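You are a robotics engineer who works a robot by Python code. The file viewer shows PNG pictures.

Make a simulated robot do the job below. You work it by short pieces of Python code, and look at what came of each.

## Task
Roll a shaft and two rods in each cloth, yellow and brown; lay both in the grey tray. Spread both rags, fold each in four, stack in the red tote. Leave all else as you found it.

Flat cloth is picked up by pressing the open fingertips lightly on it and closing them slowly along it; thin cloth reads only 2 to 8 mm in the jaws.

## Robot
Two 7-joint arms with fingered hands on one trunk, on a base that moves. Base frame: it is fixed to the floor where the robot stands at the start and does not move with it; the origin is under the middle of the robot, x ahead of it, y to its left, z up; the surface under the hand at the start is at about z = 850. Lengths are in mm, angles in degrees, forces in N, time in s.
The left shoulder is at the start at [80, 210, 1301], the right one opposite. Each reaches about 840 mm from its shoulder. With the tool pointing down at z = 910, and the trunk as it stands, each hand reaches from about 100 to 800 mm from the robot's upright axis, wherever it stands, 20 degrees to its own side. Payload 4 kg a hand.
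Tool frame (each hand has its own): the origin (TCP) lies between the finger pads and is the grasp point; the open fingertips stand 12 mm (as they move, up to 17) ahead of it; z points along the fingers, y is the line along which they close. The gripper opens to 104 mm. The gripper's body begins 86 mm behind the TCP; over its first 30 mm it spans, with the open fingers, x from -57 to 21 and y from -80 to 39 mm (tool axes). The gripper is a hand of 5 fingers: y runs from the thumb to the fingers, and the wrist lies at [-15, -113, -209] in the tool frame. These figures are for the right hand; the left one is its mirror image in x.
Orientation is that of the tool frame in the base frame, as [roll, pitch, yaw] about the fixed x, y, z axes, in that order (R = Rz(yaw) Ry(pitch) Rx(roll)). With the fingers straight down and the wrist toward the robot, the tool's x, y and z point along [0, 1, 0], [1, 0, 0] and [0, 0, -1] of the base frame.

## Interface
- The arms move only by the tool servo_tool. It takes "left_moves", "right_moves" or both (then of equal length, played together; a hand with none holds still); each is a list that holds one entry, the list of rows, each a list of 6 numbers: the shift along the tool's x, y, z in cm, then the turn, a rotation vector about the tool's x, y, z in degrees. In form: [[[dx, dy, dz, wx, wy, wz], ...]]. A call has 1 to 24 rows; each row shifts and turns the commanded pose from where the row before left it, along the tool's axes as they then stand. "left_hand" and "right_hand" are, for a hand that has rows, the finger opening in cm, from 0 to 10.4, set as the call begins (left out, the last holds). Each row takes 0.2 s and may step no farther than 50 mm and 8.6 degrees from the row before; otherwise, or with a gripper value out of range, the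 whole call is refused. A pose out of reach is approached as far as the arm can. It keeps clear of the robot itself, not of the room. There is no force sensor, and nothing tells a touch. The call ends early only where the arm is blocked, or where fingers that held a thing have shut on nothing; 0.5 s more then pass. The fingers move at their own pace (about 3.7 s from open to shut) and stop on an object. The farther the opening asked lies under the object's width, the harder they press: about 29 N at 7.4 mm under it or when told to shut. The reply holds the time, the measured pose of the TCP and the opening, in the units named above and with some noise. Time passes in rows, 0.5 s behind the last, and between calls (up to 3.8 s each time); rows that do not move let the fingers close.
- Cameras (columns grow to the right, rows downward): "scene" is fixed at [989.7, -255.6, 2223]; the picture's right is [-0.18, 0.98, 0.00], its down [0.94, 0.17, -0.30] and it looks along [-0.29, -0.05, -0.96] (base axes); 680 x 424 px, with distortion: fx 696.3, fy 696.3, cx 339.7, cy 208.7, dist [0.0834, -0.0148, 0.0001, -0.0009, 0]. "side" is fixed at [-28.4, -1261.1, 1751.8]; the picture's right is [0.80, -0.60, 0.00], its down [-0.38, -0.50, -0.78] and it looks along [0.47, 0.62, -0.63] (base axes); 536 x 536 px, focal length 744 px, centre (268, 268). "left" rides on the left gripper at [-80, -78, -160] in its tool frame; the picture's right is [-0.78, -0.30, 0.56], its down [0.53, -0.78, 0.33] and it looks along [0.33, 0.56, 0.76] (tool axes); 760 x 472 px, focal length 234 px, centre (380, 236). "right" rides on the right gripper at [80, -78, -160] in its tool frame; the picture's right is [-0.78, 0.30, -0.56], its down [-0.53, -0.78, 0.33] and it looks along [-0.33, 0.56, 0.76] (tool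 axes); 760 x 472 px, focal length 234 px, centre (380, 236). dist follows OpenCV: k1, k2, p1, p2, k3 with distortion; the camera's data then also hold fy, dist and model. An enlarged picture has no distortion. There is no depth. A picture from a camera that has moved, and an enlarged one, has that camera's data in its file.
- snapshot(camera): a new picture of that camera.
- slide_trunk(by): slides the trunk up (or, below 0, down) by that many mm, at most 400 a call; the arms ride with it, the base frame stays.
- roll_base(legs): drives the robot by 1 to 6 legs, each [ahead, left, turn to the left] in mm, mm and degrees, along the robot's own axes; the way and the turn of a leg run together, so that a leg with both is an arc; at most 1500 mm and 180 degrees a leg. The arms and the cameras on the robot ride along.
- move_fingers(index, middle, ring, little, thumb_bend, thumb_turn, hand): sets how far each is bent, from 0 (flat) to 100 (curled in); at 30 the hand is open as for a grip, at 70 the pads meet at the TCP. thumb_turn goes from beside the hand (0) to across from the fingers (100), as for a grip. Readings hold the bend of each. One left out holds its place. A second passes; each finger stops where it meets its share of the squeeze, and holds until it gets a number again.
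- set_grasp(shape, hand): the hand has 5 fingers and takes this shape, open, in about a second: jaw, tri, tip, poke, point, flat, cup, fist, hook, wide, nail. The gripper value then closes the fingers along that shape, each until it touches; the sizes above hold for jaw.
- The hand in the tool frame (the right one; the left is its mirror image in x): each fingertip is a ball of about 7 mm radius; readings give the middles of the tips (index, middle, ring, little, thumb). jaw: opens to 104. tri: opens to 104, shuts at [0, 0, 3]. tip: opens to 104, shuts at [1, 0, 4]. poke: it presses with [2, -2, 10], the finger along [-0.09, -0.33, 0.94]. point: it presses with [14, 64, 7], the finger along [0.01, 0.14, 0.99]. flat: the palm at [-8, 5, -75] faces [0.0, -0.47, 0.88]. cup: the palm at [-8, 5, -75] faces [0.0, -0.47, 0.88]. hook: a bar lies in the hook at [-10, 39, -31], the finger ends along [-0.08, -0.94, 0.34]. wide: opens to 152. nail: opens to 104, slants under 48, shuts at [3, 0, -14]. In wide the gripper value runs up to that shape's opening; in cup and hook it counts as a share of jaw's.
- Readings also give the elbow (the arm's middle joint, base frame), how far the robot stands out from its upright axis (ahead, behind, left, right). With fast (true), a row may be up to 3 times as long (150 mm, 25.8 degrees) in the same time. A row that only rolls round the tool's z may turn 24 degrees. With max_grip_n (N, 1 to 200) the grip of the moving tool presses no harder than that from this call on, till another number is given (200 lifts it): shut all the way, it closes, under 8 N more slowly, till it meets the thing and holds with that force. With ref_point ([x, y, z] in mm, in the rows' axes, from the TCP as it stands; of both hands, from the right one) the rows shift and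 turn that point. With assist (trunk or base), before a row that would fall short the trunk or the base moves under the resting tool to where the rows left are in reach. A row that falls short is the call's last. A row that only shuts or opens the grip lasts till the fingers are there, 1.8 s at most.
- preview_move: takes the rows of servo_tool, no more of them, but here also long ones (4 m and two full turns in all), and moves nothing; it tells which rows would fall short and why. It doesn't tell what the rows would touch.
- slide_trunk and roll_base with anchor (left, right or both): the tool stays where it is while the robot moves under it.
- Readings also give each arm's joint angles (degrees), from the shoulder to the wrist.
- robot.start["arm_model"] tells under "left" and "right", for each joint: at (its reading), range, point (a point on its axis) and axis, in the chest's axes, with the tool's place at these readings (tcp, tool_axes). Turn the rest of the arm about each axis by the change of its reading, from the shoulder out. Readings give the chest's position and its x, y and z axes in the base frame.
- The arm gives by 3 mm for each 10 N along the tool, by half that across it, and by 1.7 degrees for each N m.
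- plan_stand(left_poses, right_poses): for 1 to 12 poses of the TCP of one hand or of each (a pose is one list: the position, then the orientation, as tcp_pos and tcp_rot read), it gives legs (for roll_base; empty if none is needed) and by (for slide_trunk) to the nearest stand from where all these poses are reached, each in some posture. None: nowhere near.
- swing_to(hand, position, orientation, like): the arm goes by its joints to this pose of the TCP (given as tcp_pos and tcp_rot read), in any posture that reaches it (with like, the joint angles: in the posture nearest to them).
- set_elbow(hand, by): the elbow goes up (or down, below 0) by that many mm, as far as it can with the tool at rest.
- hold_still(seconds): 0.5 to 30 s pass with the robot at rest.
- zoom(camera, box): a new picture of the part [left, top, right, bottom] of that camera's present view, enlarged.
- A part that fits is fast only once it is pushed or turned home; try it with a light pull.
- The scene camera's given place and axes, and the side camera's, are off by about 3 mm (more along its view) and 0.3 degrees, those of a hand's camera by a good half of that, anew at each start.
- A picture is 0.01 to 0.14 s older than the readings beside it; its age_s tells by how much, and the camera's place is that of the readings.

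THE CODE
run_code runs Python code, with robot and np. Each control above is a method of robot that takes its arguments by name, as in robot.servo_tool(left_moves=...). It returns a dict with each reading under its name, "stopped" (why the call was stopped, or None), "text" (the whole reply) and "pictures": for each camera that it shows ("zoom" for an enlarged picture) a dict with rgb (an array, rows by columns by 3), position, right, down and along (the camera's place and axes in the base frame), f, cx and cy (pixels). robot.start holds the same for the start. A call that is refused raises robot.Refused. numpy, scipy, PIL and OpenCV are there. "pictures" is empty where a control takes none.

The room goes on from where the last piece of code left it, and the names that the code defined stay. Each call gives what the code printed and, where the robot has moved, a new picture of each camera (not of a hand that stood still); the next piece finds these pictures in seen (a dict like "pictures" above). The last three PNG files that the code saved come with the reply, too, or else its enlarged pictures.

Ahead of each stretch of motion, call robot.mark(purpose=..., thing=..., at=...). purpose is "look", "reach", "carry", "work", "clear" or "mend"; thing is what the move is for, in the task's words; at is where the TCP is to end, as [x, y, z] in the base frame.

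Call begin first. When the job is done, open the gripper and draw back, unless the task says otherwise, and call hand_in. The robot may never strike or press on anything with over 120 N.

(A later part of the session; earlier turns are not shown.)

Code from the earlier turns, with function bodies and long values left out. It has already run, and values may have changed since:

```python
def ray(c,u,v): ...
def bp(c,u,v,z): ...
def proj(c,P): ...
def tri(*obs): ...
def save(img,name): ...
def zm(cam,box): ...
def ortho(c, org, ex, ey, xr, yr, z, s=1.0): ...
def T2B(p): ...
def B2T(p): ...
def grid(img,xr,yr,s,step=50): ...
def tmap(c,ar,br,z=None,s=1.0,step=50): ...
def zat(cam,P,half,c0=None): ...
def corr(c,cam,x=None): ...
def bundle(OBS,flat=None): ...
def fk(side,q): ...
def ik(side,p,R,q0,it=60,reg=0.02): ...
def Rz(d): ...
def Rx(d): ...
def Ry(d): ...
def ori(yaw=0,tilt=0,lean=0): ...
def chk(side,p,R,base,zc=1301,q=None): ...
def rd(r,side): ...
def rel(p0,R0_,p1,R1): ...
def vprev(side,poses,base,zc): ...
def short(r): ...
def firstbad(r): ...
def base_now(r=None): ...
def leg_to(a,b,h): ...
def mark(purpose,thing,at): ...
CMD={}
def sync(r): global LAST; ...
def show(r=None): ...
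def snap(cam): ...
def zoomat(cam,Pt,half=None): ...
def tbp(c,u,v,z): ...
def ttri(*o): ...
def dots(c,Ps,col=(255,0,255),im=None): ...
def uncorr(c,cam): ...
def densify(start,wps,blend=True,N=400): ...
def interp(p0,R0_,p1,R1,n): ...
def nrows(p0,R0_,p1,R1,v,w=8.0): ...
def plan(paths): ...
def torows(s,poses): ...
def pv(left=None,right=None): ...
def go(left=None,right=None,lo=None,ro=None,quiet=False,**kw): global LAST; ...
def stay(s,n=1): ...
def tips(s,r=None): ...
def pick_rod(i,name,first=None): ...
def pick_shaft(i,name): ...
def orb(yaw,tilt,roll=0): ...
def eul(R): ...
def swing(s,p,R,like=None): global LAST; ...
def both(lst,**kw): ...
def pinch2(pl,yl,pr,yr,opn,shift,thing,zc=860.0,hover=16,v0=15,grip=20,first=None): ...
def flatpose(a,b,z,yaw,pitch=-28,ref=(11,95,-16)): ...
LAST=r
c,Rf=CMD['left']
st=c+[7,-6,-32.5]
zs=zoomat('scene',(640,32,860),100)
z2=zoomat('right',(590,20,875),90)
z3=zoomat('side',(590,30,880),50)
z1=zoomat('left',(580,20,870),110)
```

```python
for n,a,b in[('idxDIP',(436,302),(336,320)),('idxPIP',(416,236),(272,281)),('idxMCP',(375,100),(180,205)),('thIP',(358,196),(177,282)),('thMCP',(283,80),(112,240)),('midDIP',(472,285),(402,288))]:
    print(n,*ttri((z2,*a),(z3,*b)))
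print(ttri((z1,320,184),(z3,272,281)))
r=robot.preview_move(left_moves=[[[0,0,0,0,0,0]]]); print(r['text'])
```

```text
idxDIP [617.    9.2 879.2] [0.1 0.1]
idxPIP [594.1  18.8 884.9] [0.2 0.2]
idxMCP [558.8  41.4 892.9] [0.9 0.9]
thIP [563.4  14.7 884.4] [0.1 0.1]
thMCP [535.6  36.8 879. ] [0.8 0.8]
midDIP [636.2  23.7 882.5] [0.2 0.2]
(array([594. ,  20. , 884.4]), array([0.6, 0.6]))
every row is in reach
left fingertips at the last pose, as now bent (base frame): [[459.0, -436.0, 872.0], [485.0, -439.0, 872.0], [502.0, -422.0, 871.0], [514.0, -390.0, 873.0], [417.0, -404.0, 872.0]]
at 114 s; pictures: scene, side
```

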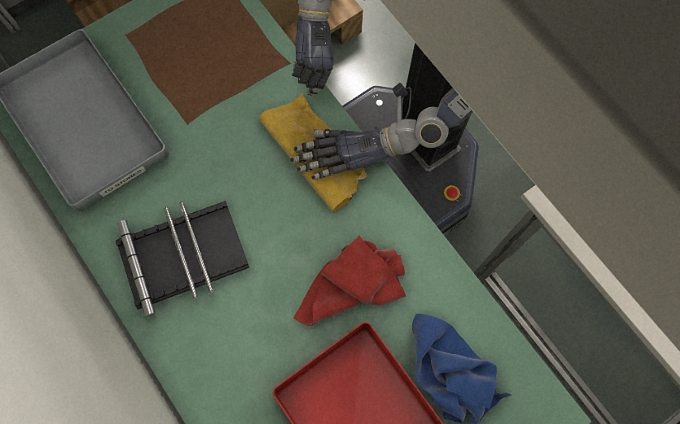

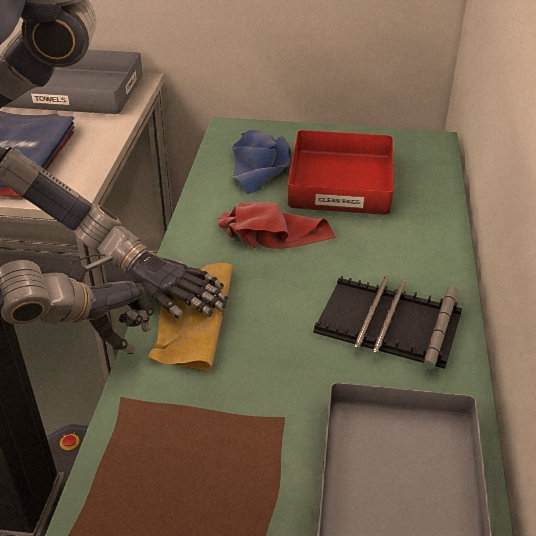

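```python
c,Rf=CMD['left']
mark('work','roll the yellow cloth up',c+[84,0,-8])
go(left=[(c+[44,0,-4.5],Rf,6)]); print(tips('left'))
z3=zoomat('side',(640,20,880),80); zs=zoomat('scene',(650,32,860),100)
save(tmap(zs,(500,760),(-130,190),z=860,s=2.5,step=20),'a.png'); save(z3['rgb'],'b.png')
```

```text
t 115.8 stopped None base [299.8 -24.6   0. ] chest z 1300.7
  left [617.9  48.8 803.8] err [0.8 0.5 5.5] [-0.6 -0.7  0.1] open 96.0 q [3.5, -37.3, -9.5, 94.8, 105.8, -17.2, -120.6] elb [ 179.3  179.9 1074. ]
  right [535.6 -94.7 905.3] err [-0.4  0.4  1.3] [ 0.2 -0.1  0.1] open 33.9 q [-38.8, -50.9, 3.0, 128.8, 19.7, -28.9, -53.0] elb [ 185.5 -384.4 1127. ]
[[678.7   8.7 872.7]
 [698.4  23.7 871.4]
 [699.1  47.5 872.1]
 [684.8  78.5 869.9]
 [625.6   1.9 872.8]]
at 116 s; pictures: scene, left, side, a.png, b.png
```

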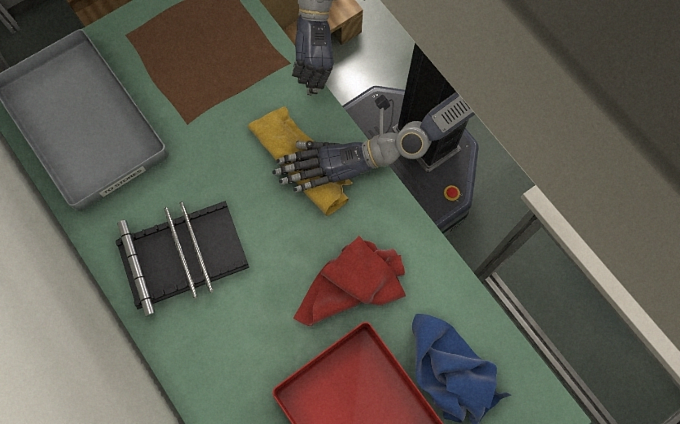

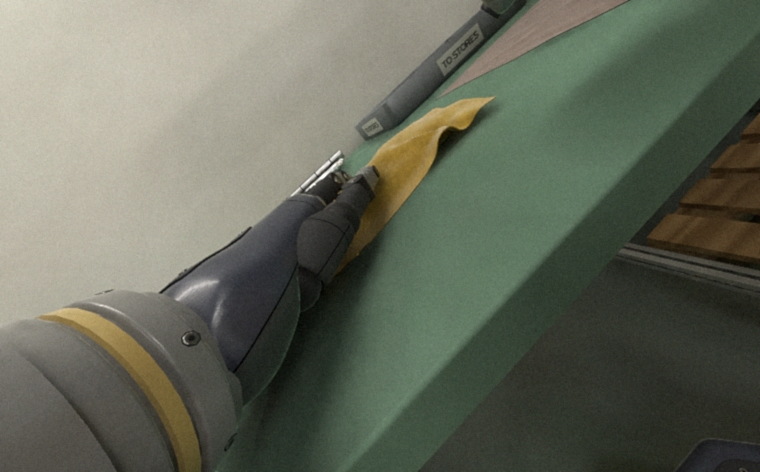

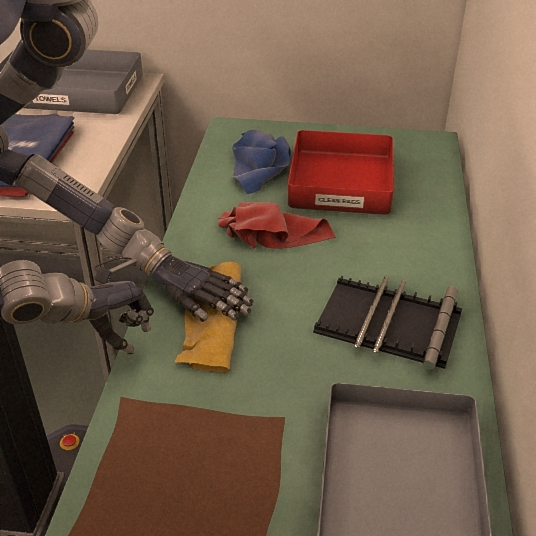

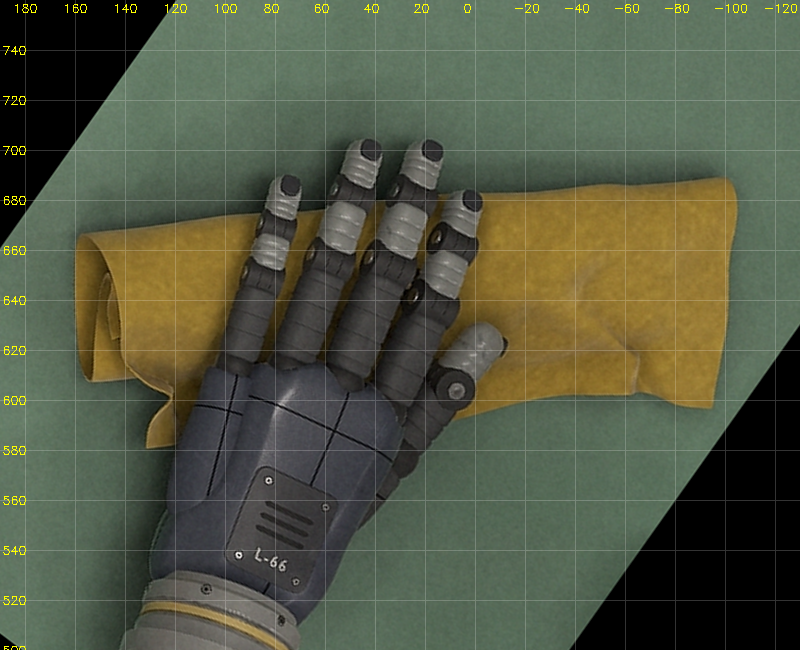

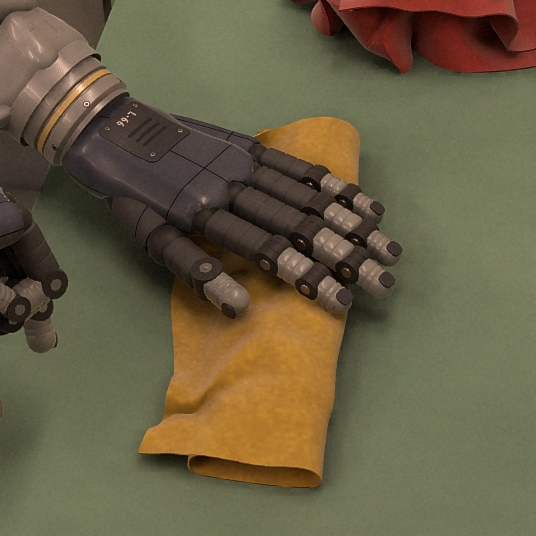

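```python
z3=zoomat('side',(650,-70,860),45); zs=zoomat('scene',(640,150,860),57); z2=zoomat('right',(640,-30,860),110)
```

```text
at 116 s; pictures: 282_zoom.png, 284_zoom.png, 286_zoom.png
```

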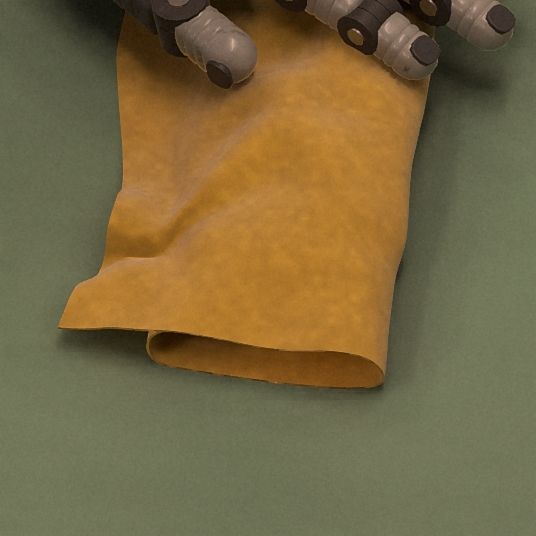

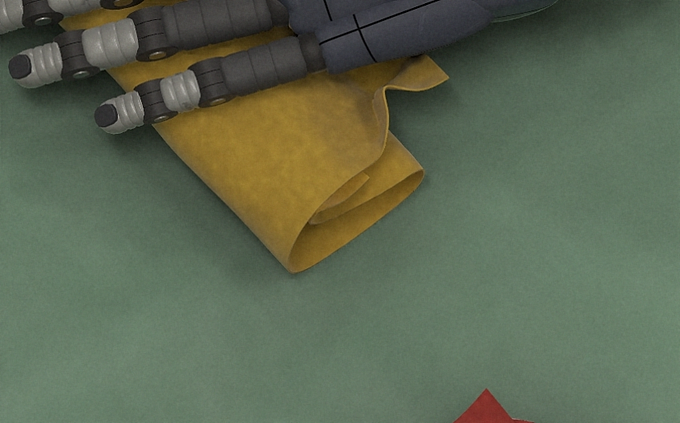

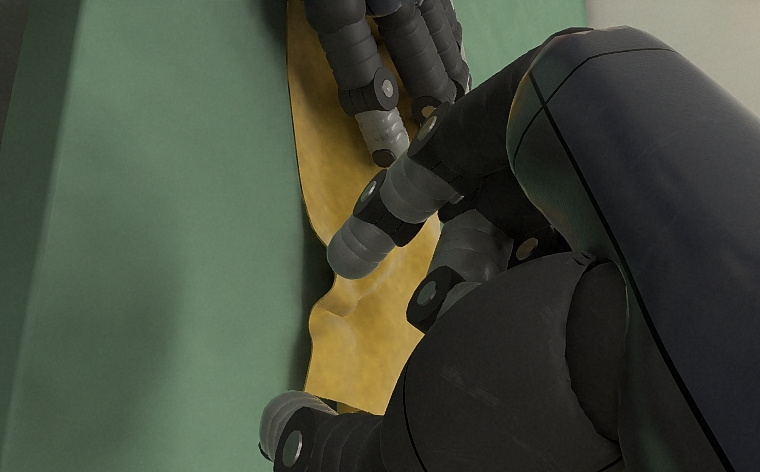

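```python
c,Rf=CMD['left']
mark('mend','yellow roll, inner flap doubled back',c+[-56,0,6])
go(left=[(c+[-56,0,5.5],Rf,7)]); print(tips('left'))
go(left=[(c+[-56,0,20],Rf,8),flatpose(612,62,935,-45,-24)+(16,)])
z3=zoomat('side',(600,20,870),70); zs=zoomat('scene',(610,32,860),100)
save(tmap(zs,(480,720),(-130,190),z=858,s=2.5,step=20),'a.png'); save(z3['rgb'],'b.png')
```

```text
t 118.4 stopped None base [299.8 -24.6   0. ] chest z 1300.9
  left [561.1  49.7 806.3] err [-0.   1.4  2.5] [ 0.  -0.4  0.1] open 96.0 q [11.1, -48.0, -9.0, 97.1, 111.3, -25.6, -133.5] elb [ 144.9  146.5 1115. ]
  right [535.6 -94.8 905.4] err [-0.4  0.3  1.4] [ 0.2 -0.1  0.1] open 33.9 q [-38.8, -50.9, 3.0, 128.8, 19.7, -28.9, -53.0] elb [ 186.4 -383.8 1127. ]
[[621.5   8.5 871.6]
 [641.4  24.4 876.4]
 [642.   48.5 876.5]
 [629.4  77.9 874.8]
 [569.2   2.1 874.8]]
t 120.7 stopped None base [299.8 -24.6   0. ] chest z 1301.2
  left [546.5 112.7 882.5] err [-1.   1.7  0.8] [ 0.1 -0.   0. ] open 96.0 q [-29.5, -54.6, 19.8, 115.7, 94.3, -31.4, -93.4] elb [ 150.7  308.3 1143. ]
  right [535.7 -94.3 905.3] err [-0.3  0.8  1.3] [ 0.2 -0.1  0.1] open 33.9 q [-38.8, -50.9, 3.0, 128.7, 19.7, -28.8, -53.1] elb [ 186.3 -383.8 1128. ]
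at 121 s; pictures: scene, left, side, a.png, b.png
```

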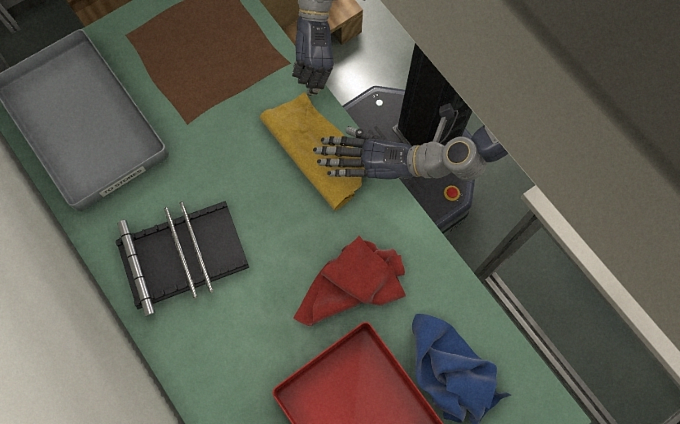

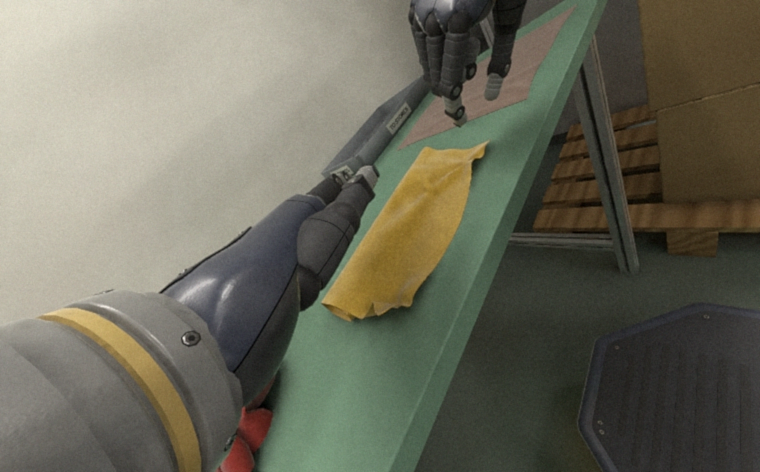

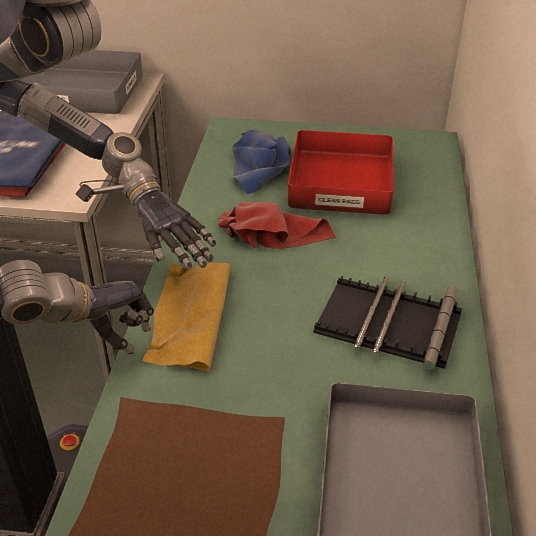

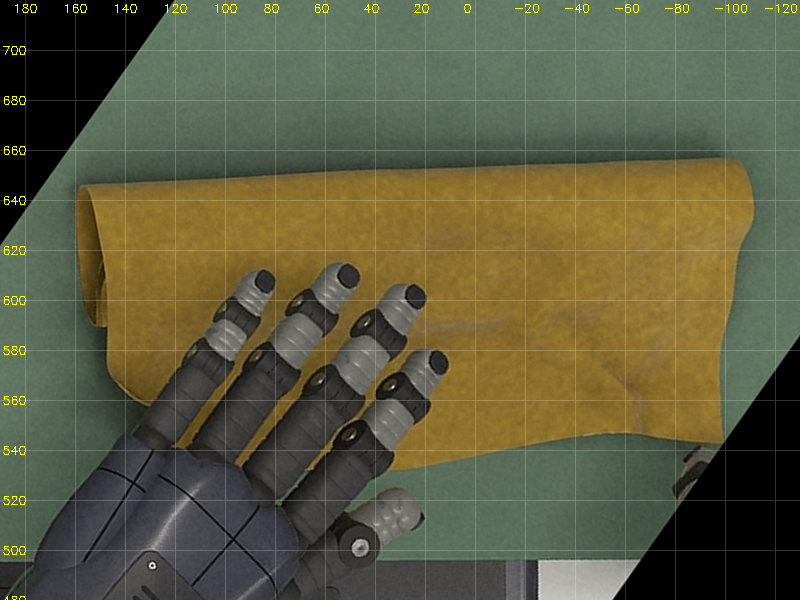

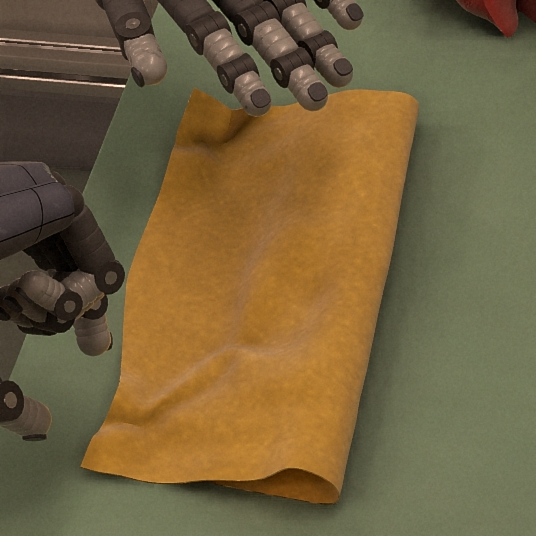

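```python
z1=zoomat('left',(550,110,855),70); z2=zoomat('right',(550,110,855),64)
save(tmap(z3,(480,720),(-130,190),z=853,s=2.5,step=20),'a.png'); save(z1['rgb'],'b.png'); save(z2['rgb'],'c.png')
```

```text
at 121 s; pictures: a.png, b.png, c.png
```

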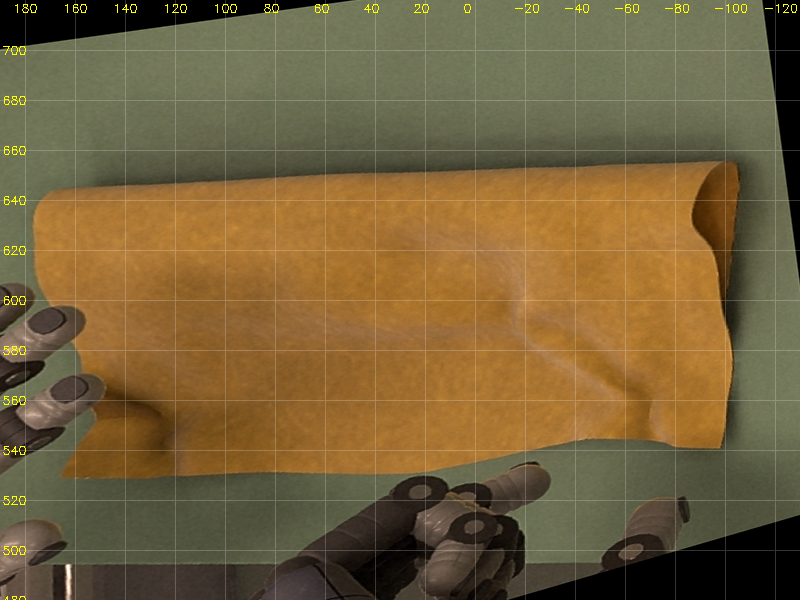

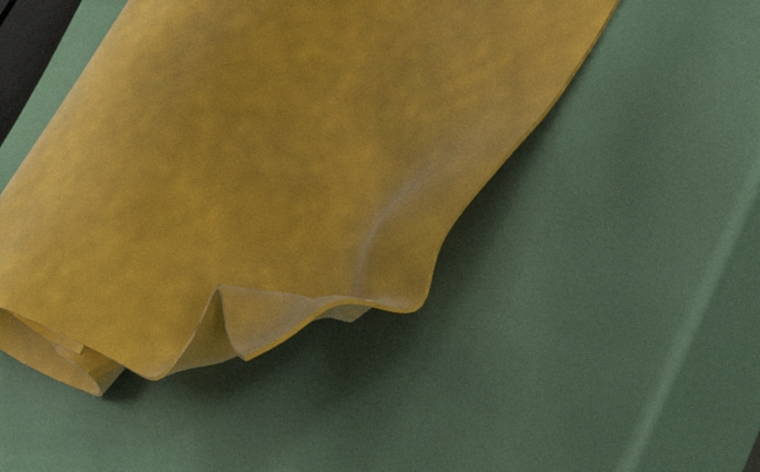

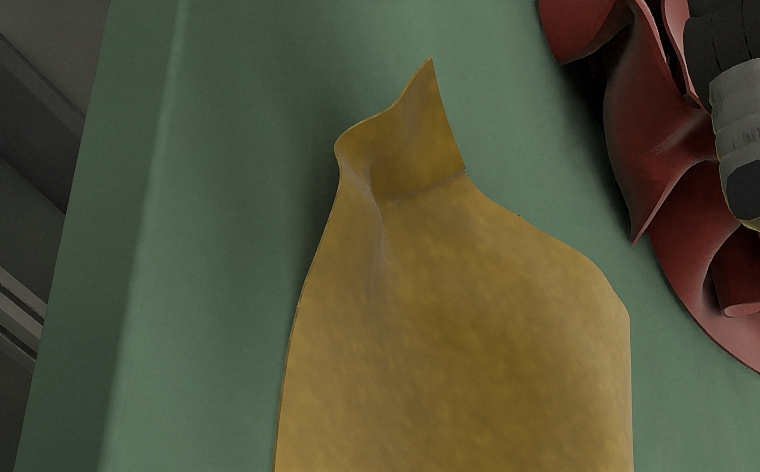

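```python
mark('mend','tail of the yellow cloth',(546,100,860))
r=robot.set_grasp(shape='tip',hand='left'); LAST=r
def pinch2(pl,yl,pr,yr,opn,shift,thing,zc=860.0,hover=16,v0=15,grip=20,first=None,purpose=('reach','work')):
    RL=orb(yl,0)@Rx(-1.2); RR=orb(yr,0)@Rx(-1.2)
    pl=np.array([pl[0],pl[1]-1.5,zc]); pr=np.array([pr[0],pr[1]-0.4,zc])
    mark(purpose[0],thing,pl)
    f=first or ([],[])
    Lw=f[0]+[(pl+[0,0,hover],RL,v0),(pl+[0,0,5],RL,6),(pl,RL,2.5)]; Rw=f[1]+[(pr+[0,0,hover],RR,v0),(pr+[0,0,5],RR,6),(pr,RR,2.5)]
    assert pv(Lw,Rw)
    go(left=Lw,right=Rw,lo=opn,ro=opn)
    print(tips('left')[[0,4]],tips('right')[[0,4]],LAST['left_opening'],LAST['right_opening'])
    mark(purpose[1],thing,pl)
    pl2=pl+Rz(yl)@np.array([shift,0,0.]); pr2=pr+Rz(yr)@np.array([shift,0,0.])
    n=int(np.ceil(opn/5.6))
    go(left=[(pl2,RL,-n),(pl2,RL,-2)],right=[(pr2,RR,-n),(pr2,RR,-2)],lo=0,ro=0,max_grip_n=grip)
    print(tips('left')[[0,4]],tips('right')[[0,4]])
    return pl2,pr2,RL,RR
pl2,pr2,RL,RR=pinch2((546,97),-78,(558,-65),78,32,6,'tail of the yellow cloth',hover=26,v0=-10,purpose=('mend','mend'))
z1=zoomat('left',pl2,75); z2=zoomat('right',pr2,75)
```

```text
preview: every row is in reach
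t 125.5 stopped None base [299.8 -24.6   0. ] chest z 1302.1
  left [545.4  97.8 862.5] err [-0.6  2.3  2.5] [ 0.4  0.1 -0. ] open 30.0 q [-64.9, -40.1, 40.0, 116.5, 56.2, -61.1, -58.4] elb [ 278.1  369.5 1083. ]
  right [558.  -64.9 862.6] err [0.  0.5 2.6] [-0.  -0.1  0.1] open 32.4 q [-49.2, -22.6, 23.6, 114.2, 39.4, -69.5, -55.1] elb [ 285.4 -325.  1032. ]
[[550.1  75.3 858.6]
 [539.8 121.8 859.3]] [[562.8 -43.6 858.7]
 [552.9 -87.3 859.1]] 30.0 32.4
t 127.6 stopped None base [299.8 -24.6   0. ] chest z 1301.9
  left [546.4  90.9 863.2] err [-0.8  1.2  3.2] [ 0.4  0.1 -0. ] open 0.0 q [-65.3, -39.0, 39.6, 116.6, 54.9, -61.4, -57.1] elb [ 280.9  366.6 1079. ]
  right [559.5 -58.9 860.9] err [0.2 0.6 0.9] [ 0.1 -0.   0.2] open 6.3 q [-49.4, -21.7, 23.0, 113.6, 38.6, -69.2, -54.4] elb [ 289. -323. 1030.]
[[545.5  87.2 859.1]
 [547.1 100.3 859.9]] [[558.2 -54.1 859.8]
 [559.3 -64.1 860.3]]
at 128 s; pictures: scene, right, left, side, 303_zoom.png, 305_zoom.png
```

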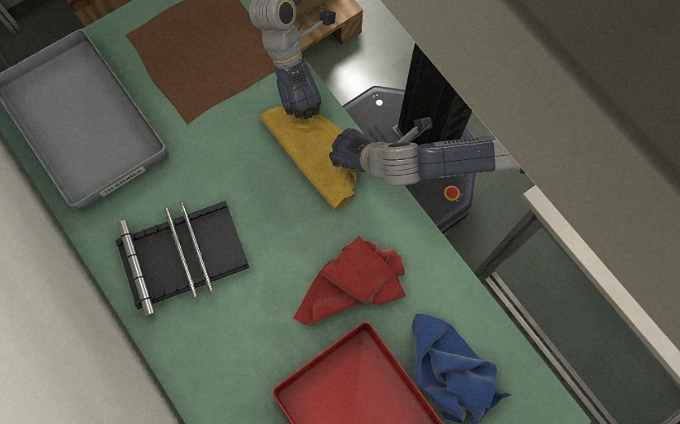

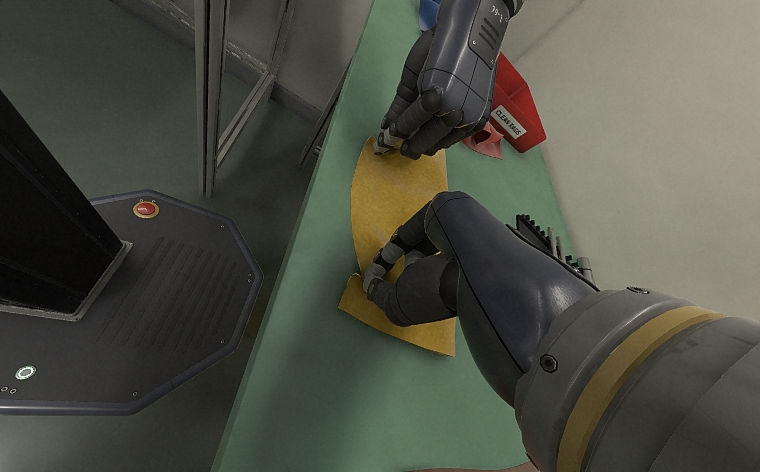

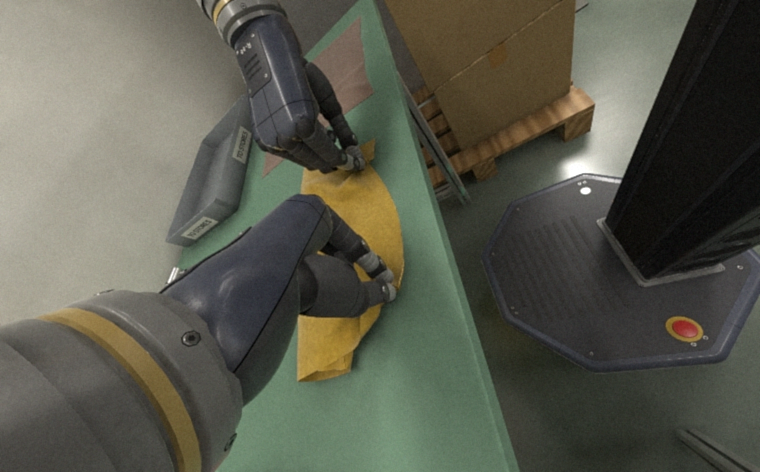

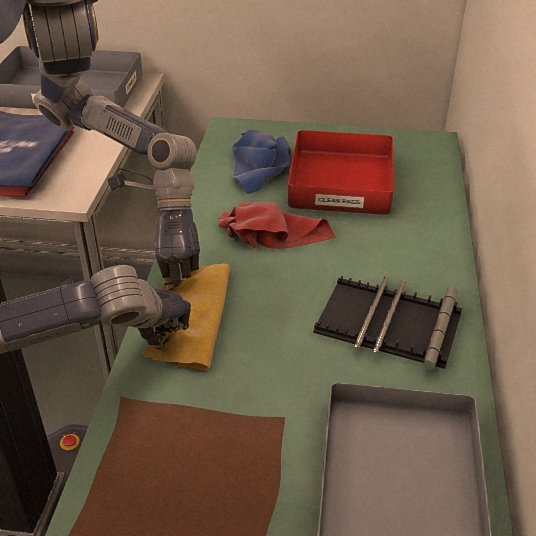

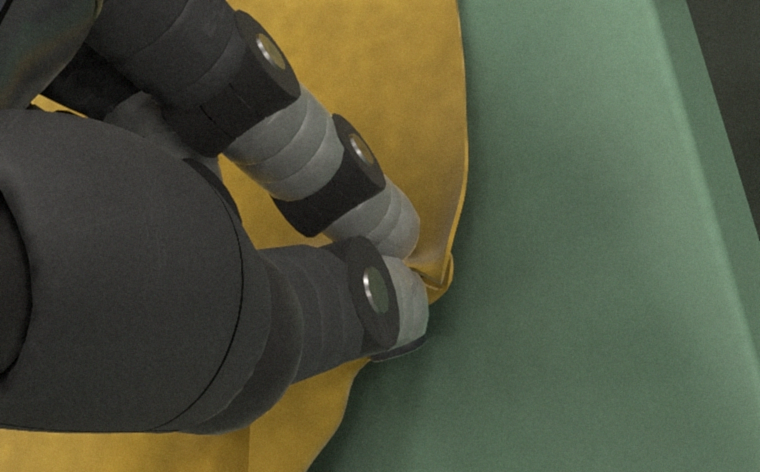

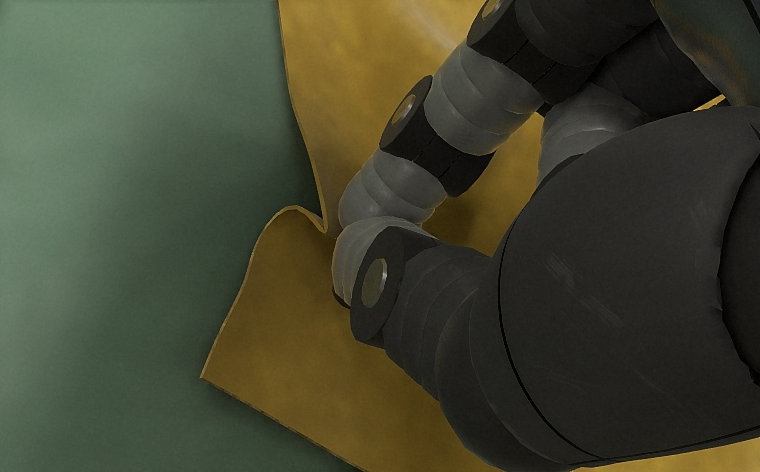

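```python
def pinch1(s,p,yaw,opn,shift,thing,zc=860.0,hover=16,v0=15,grip=20,first=None,purpose=('reach','work'),R=None):
    R=orb(yaw,0)@Rx(-1.2) if R is None else R
    p=np.array([p[0],p[1]-(1.5 if s=='left' else 0.4),zc]); k='lo' if s=='left' else 'ro'
    mark(purpose[0],thing,p)
    W=(first or [])+[(p+[0,0,hover],R,v0),(p+[0,0,5],R,6),(p,R,2.5)]
    assert pv(**{s:W})
    go(**{s:W,k:opn}); print(tips(s)[[0,4]],LAST[s+'_opening'])
    mark(purpose[1],thing,p)
    p2=p+Rz(yaw)@np.array([shift,0,0.]); n=int(np.ceil(opn/5.6))
    go(**{s:[(p2,R,-n),(p2,R,-2)],k:0},max_grip_n=grip); print(tips(s)[[0,4]])
    return p2,R
c,Rc=CMD['right']
pr2,RR=pinch1('right',(559,-55),84,46,4,'tail of the yellow cloth',hover=13,v0=-5,first=[(c+[0,0,14],Rc,6)],purpose=('mend','mend'))
z2=zoomat('right',pr2,75)
```

```text
preview: every row is in reach
t 130.8 stopped None base [299.8 -24.6   0. ] chest z 1302.0
  left [546.4  90.8 863.2] err [-0.9  1.2  3.2] [ 0.3  0.1 -0. ] open 0.0 q [-65.3, -39.0, 39.6, 116.5, 55.0, -61.3, -57.2] elb [ 280.9  366.6 1079. ]
  right [559.2 -54.6 862.6] err [0.2 0.8 2.6] [-0.1 -0.1 -0.2] open 45.9 q [-50.4, -18.8, 24.8, 112.2, 40.0, -74.1, -59.5] elb [ 299.  -313.2 1024. ]
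[[562.5 -25.2 859.1]
 [556.  -85.6 859.2]] 45.9
t 135.8 stopped None base [299.8 -24.6   0. ] chest z 1301.9
  left [546.4  90.7 863.2] err [-0.8  1.1  3.2] [ 0.3  0.1 -0. ] open 0.0 q [-65.3, -39.1, 39.6, 116.6, 55.0, -61.3, -57.2] elb [ 280.9  366.6 1079. ]
  right [559.4 -51.3 861.5] err [0.  0.1 1.5] [-0.   0.  -0.2] open 0.0 q [-50.5, -18.5, 24.4, 111.9, 39.8, -73.7, -59.2] elb [ 299.7 -312.5 1023. ]
[[554.7 -62.3 863.8]
 [565.3 -47.  862.5]]
at 136 s; pictures: scene, right, side, 311_zoom.png
```

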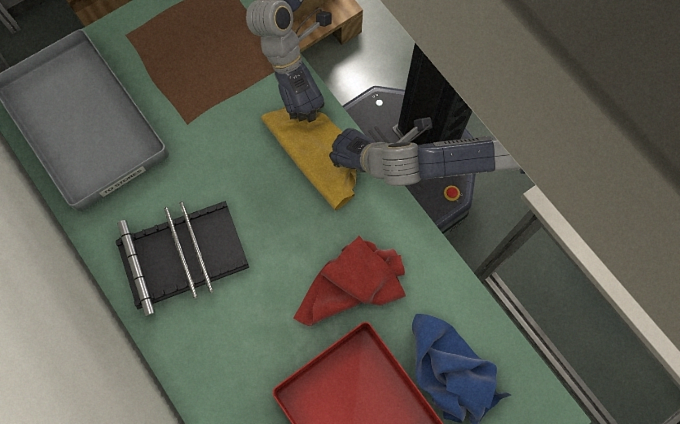

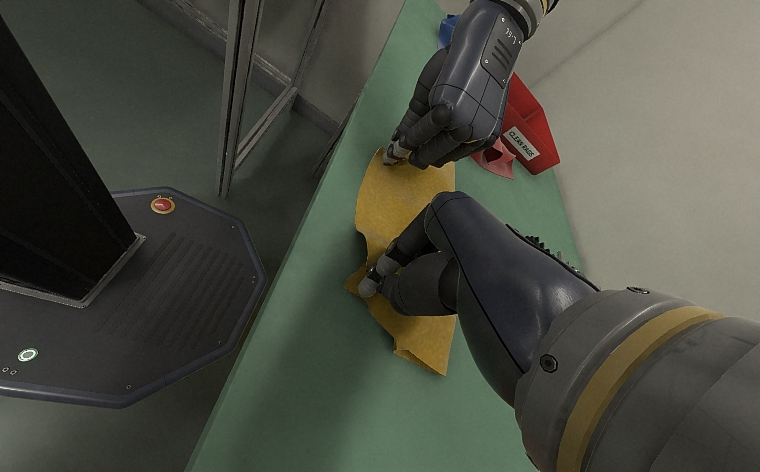

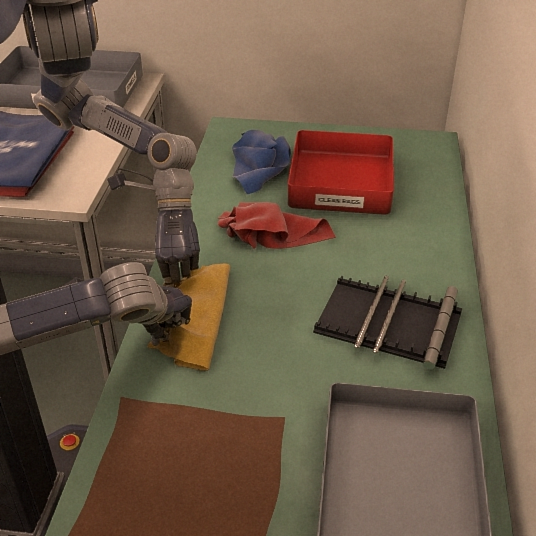

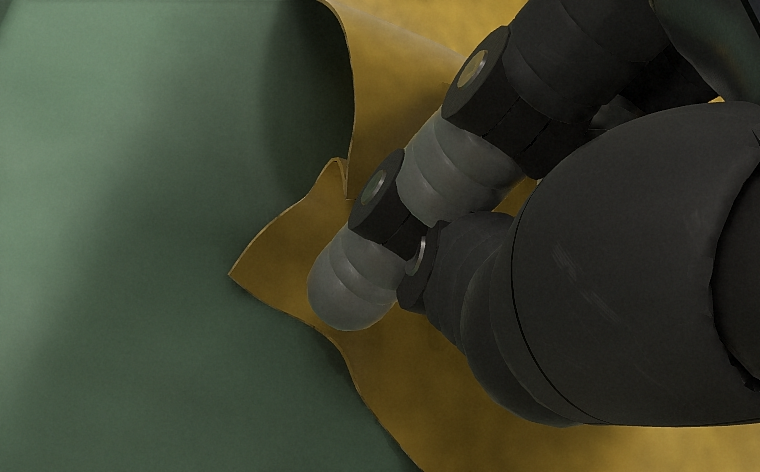

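```python
c,Rc=CMD['right']
go(right=[(c+[0,-4,30],Rc,8)],ro=40,quiet=True)
r=robot.set_grasp(shape='tri',hand='right'); LAST=r; print(r['right_fingertips'])
z2=zoomat('right',(560,-50,855),110)
save(tmap(z2,(490,660),(-130,60),z=853,s=4,step=20),'a.png'); save(z2['rgb'],'b.png')
```

```text
[[8.4, 56.9, 3.2], [-9.0, 53.9, 4.7], [-25.2, -7.4, -54.9], [-37.5, -8.7, -62.4], [0.0, -59.0, 1.8]]
at 140 s; pictures: scene, right, side, a.png, b.png
```

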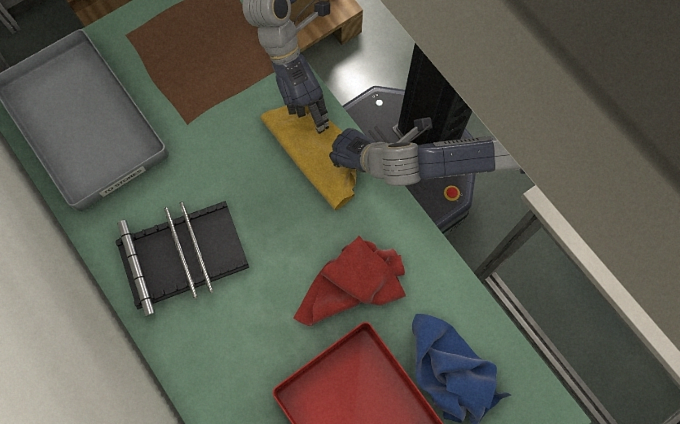

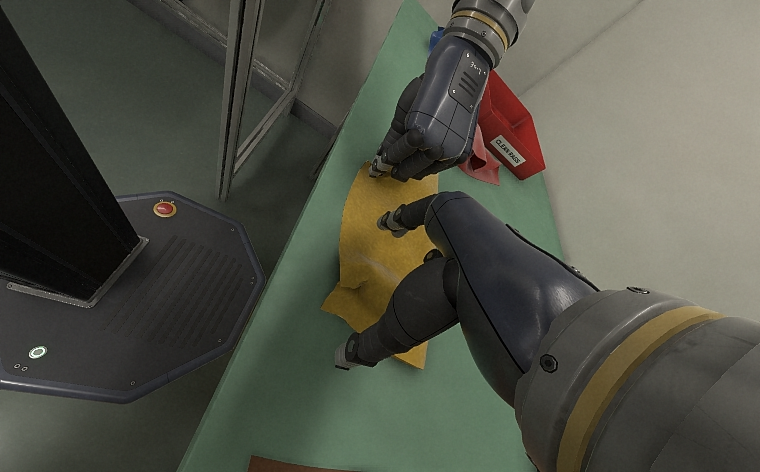

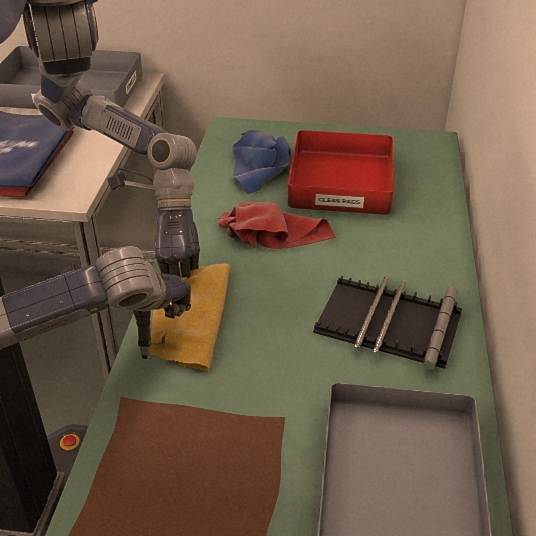

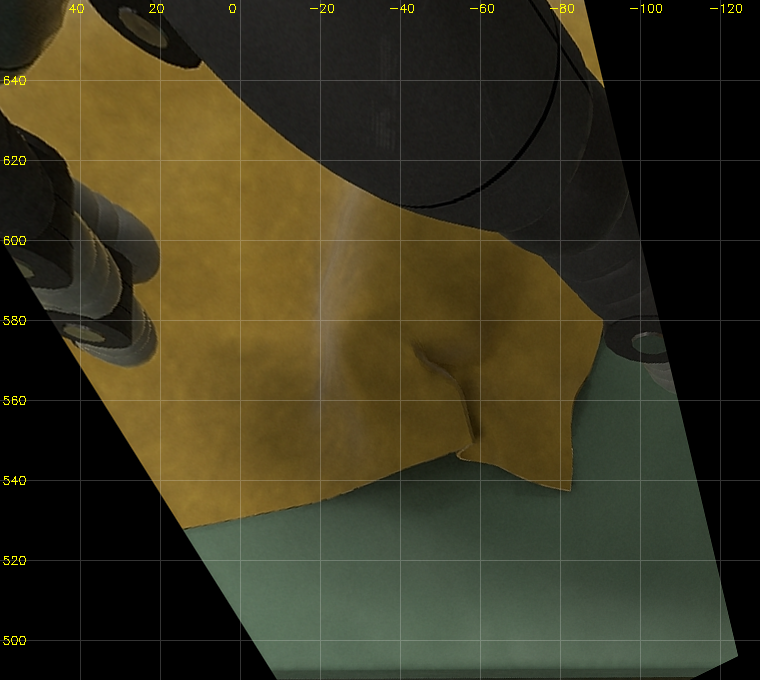

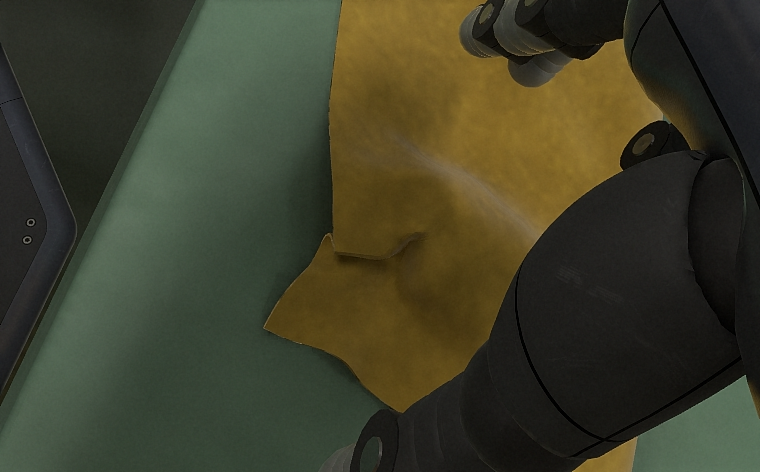

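```python
pr2,RR=pinch1('right',(557,-44),86,46,2,'tail of the yellow cloth',zc=859.3,hover=16,v0=-11,grip=15,purpose=('mend','mend'),R=orb(86,0)@Rx(-0.6))
print(LAST['right_fingertips'])
z2=zoomat('right',pr2,75)
```

```text
preview: every row is in reach
t 143.7 stopped None base [299.8 -24.6   0. ] chest z 1302.0
  left [546.4  90.8 863.2] err [-0.9  1.2  3.2] [ 0.3  0.1 -0. ] open 0.0 q [-65.3, -39.1, 39.6, 116.5, 54.9, -61.3, -57.2] elb [ 280.9  366.6 1079. ]
  right [557.6 -43.7 862.8] err [0.6 0.7 3.5] [-0.1 -0.1 -0.2] open 45.9 q [-51.1, -16.7, 23.5, 111.5, 38.2, -75.4, -59.0] elb [ 306.2 -306.2 1020. ]
[[550.9 -13.2 859.4]
 [554.7 -74.  859.3]] 45.9
t 148.3 stopped None base [299.8 -24.6   0. ] chest z 1301.9
  left [546.4  90.8 863.2] err [-0.9  1.2  3.2] [ 0.3  0.1 -0. ] open 0.0 q [-65.3, -39.1, 39.6, 116.5, 54.9, -61.3, -57.2] elb [ 280.9  366.6 1079. ]
  right [557.7 -42.4 863.6] err [0.6 0.  4.3] [-0.  -0.3 -0.2] open 0.0 q [-51.1, -16.8, 23.3, 111.6, 38.1, -75.1, -58.8] elb [ 306.9 -307.  1020. ]
[[550.9 -40.3 858.8]
 [556.8 -50.6 858. ]]
[[7.0, 1.5, 4.8], [-6.8, 2.7, 5.1], [-25.3, -5.0, -65.6], [-37.1, -5.6, -69.4], [0.4, -8.3, 5.5]]
at 148 s; pictures: scene, right, side, 322_zoom.png
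```

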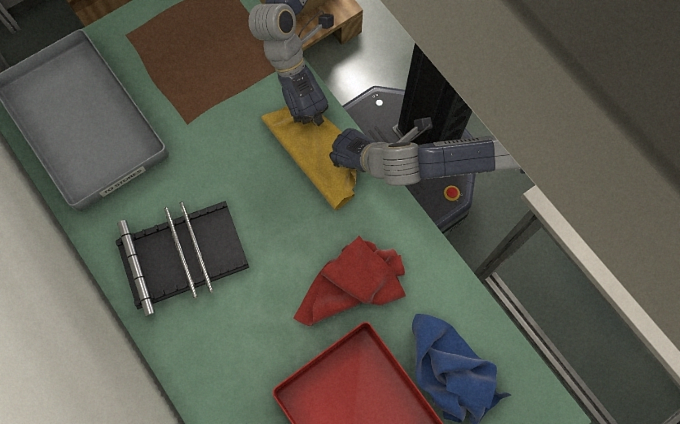

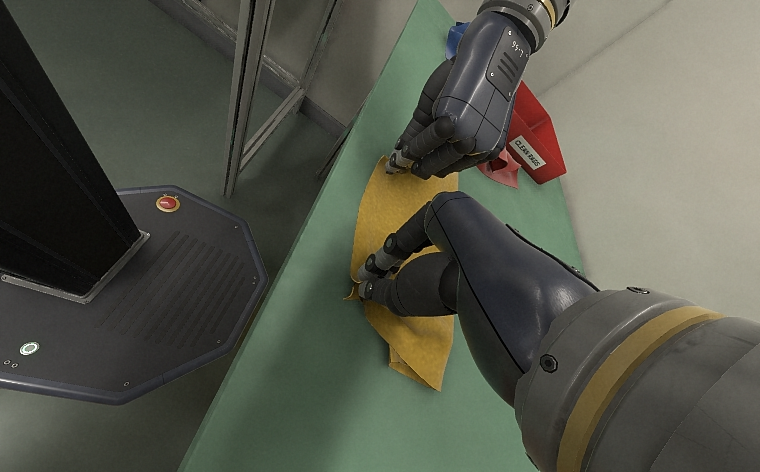

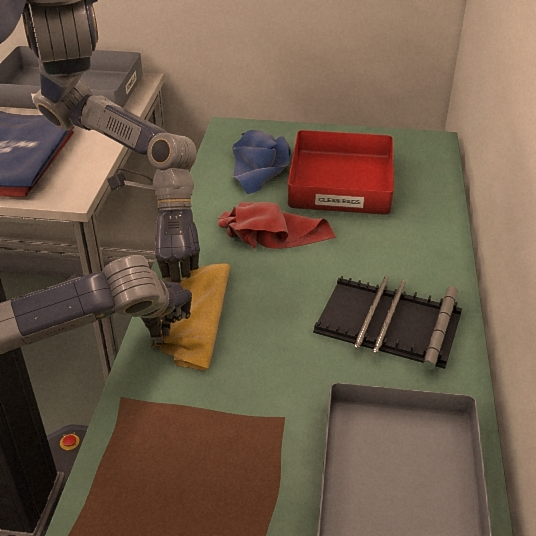

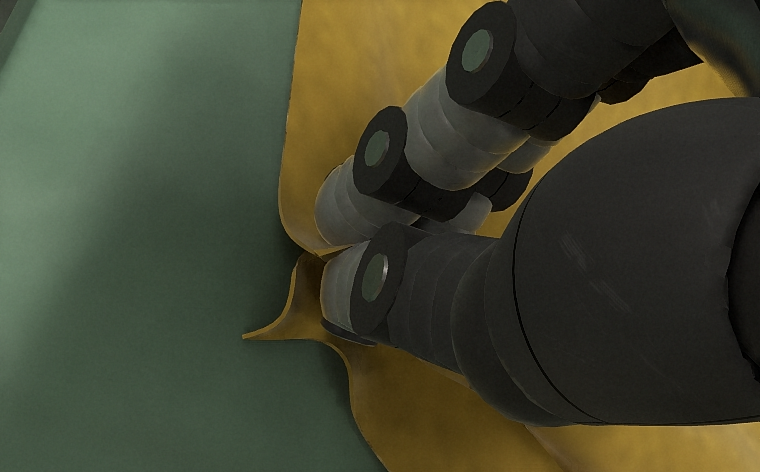

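```python
mark('mend','tail of the yellow cloth',(745,92,885))
bl,br=pl2[1]+2,pr2[1]-3
seq=[(556,876,0,8),(580,915,0,14),(625,945,0,16),(680,942,3,16),(725,912,5,14)]
Lw=[((a-3,bl,z),Ry(t)@RL,v) for a,z,t,v in seq]; Rw=[((a+5,br,z),Ry(t)@RR,v) for a,z,t,v in seq]
if pv(Lw,Rw): go(Lw,Rw)
z1=zoomat('left',(630,60,865),130); z2=zoomat('right',(630,0,865),130); z3=zoomat('side',(630,0,870),65)
```

```text
preview: every row is in reach
t 155.5 stopped None base [299.8 -24.6   0. ] chest z 1301.3
  left [721.8  92.8 912.9] err [-0.2  1.2  0.9] [-0.  -0.1 -0. ] open 0.0 q [21.5, 18.8, -22.9, 90.3, 45.1, -98.9, -65.0] elb [ 447.3  225.7 1011. ]
  right [730.8 -44.6 912.4] err [0.8 0.8 0.4] [-0.   0.1  0. ] open 0.0 q [-34.5, 26.3, 34.0, 82.9, 23.9, -103.4, -75.0] elb [ 468.1 -154.3 1024.9]
at 156 s; pictures: scene, right, left, side, 327_zoom.png, 329_zoom.png, 331_zoom.png
```

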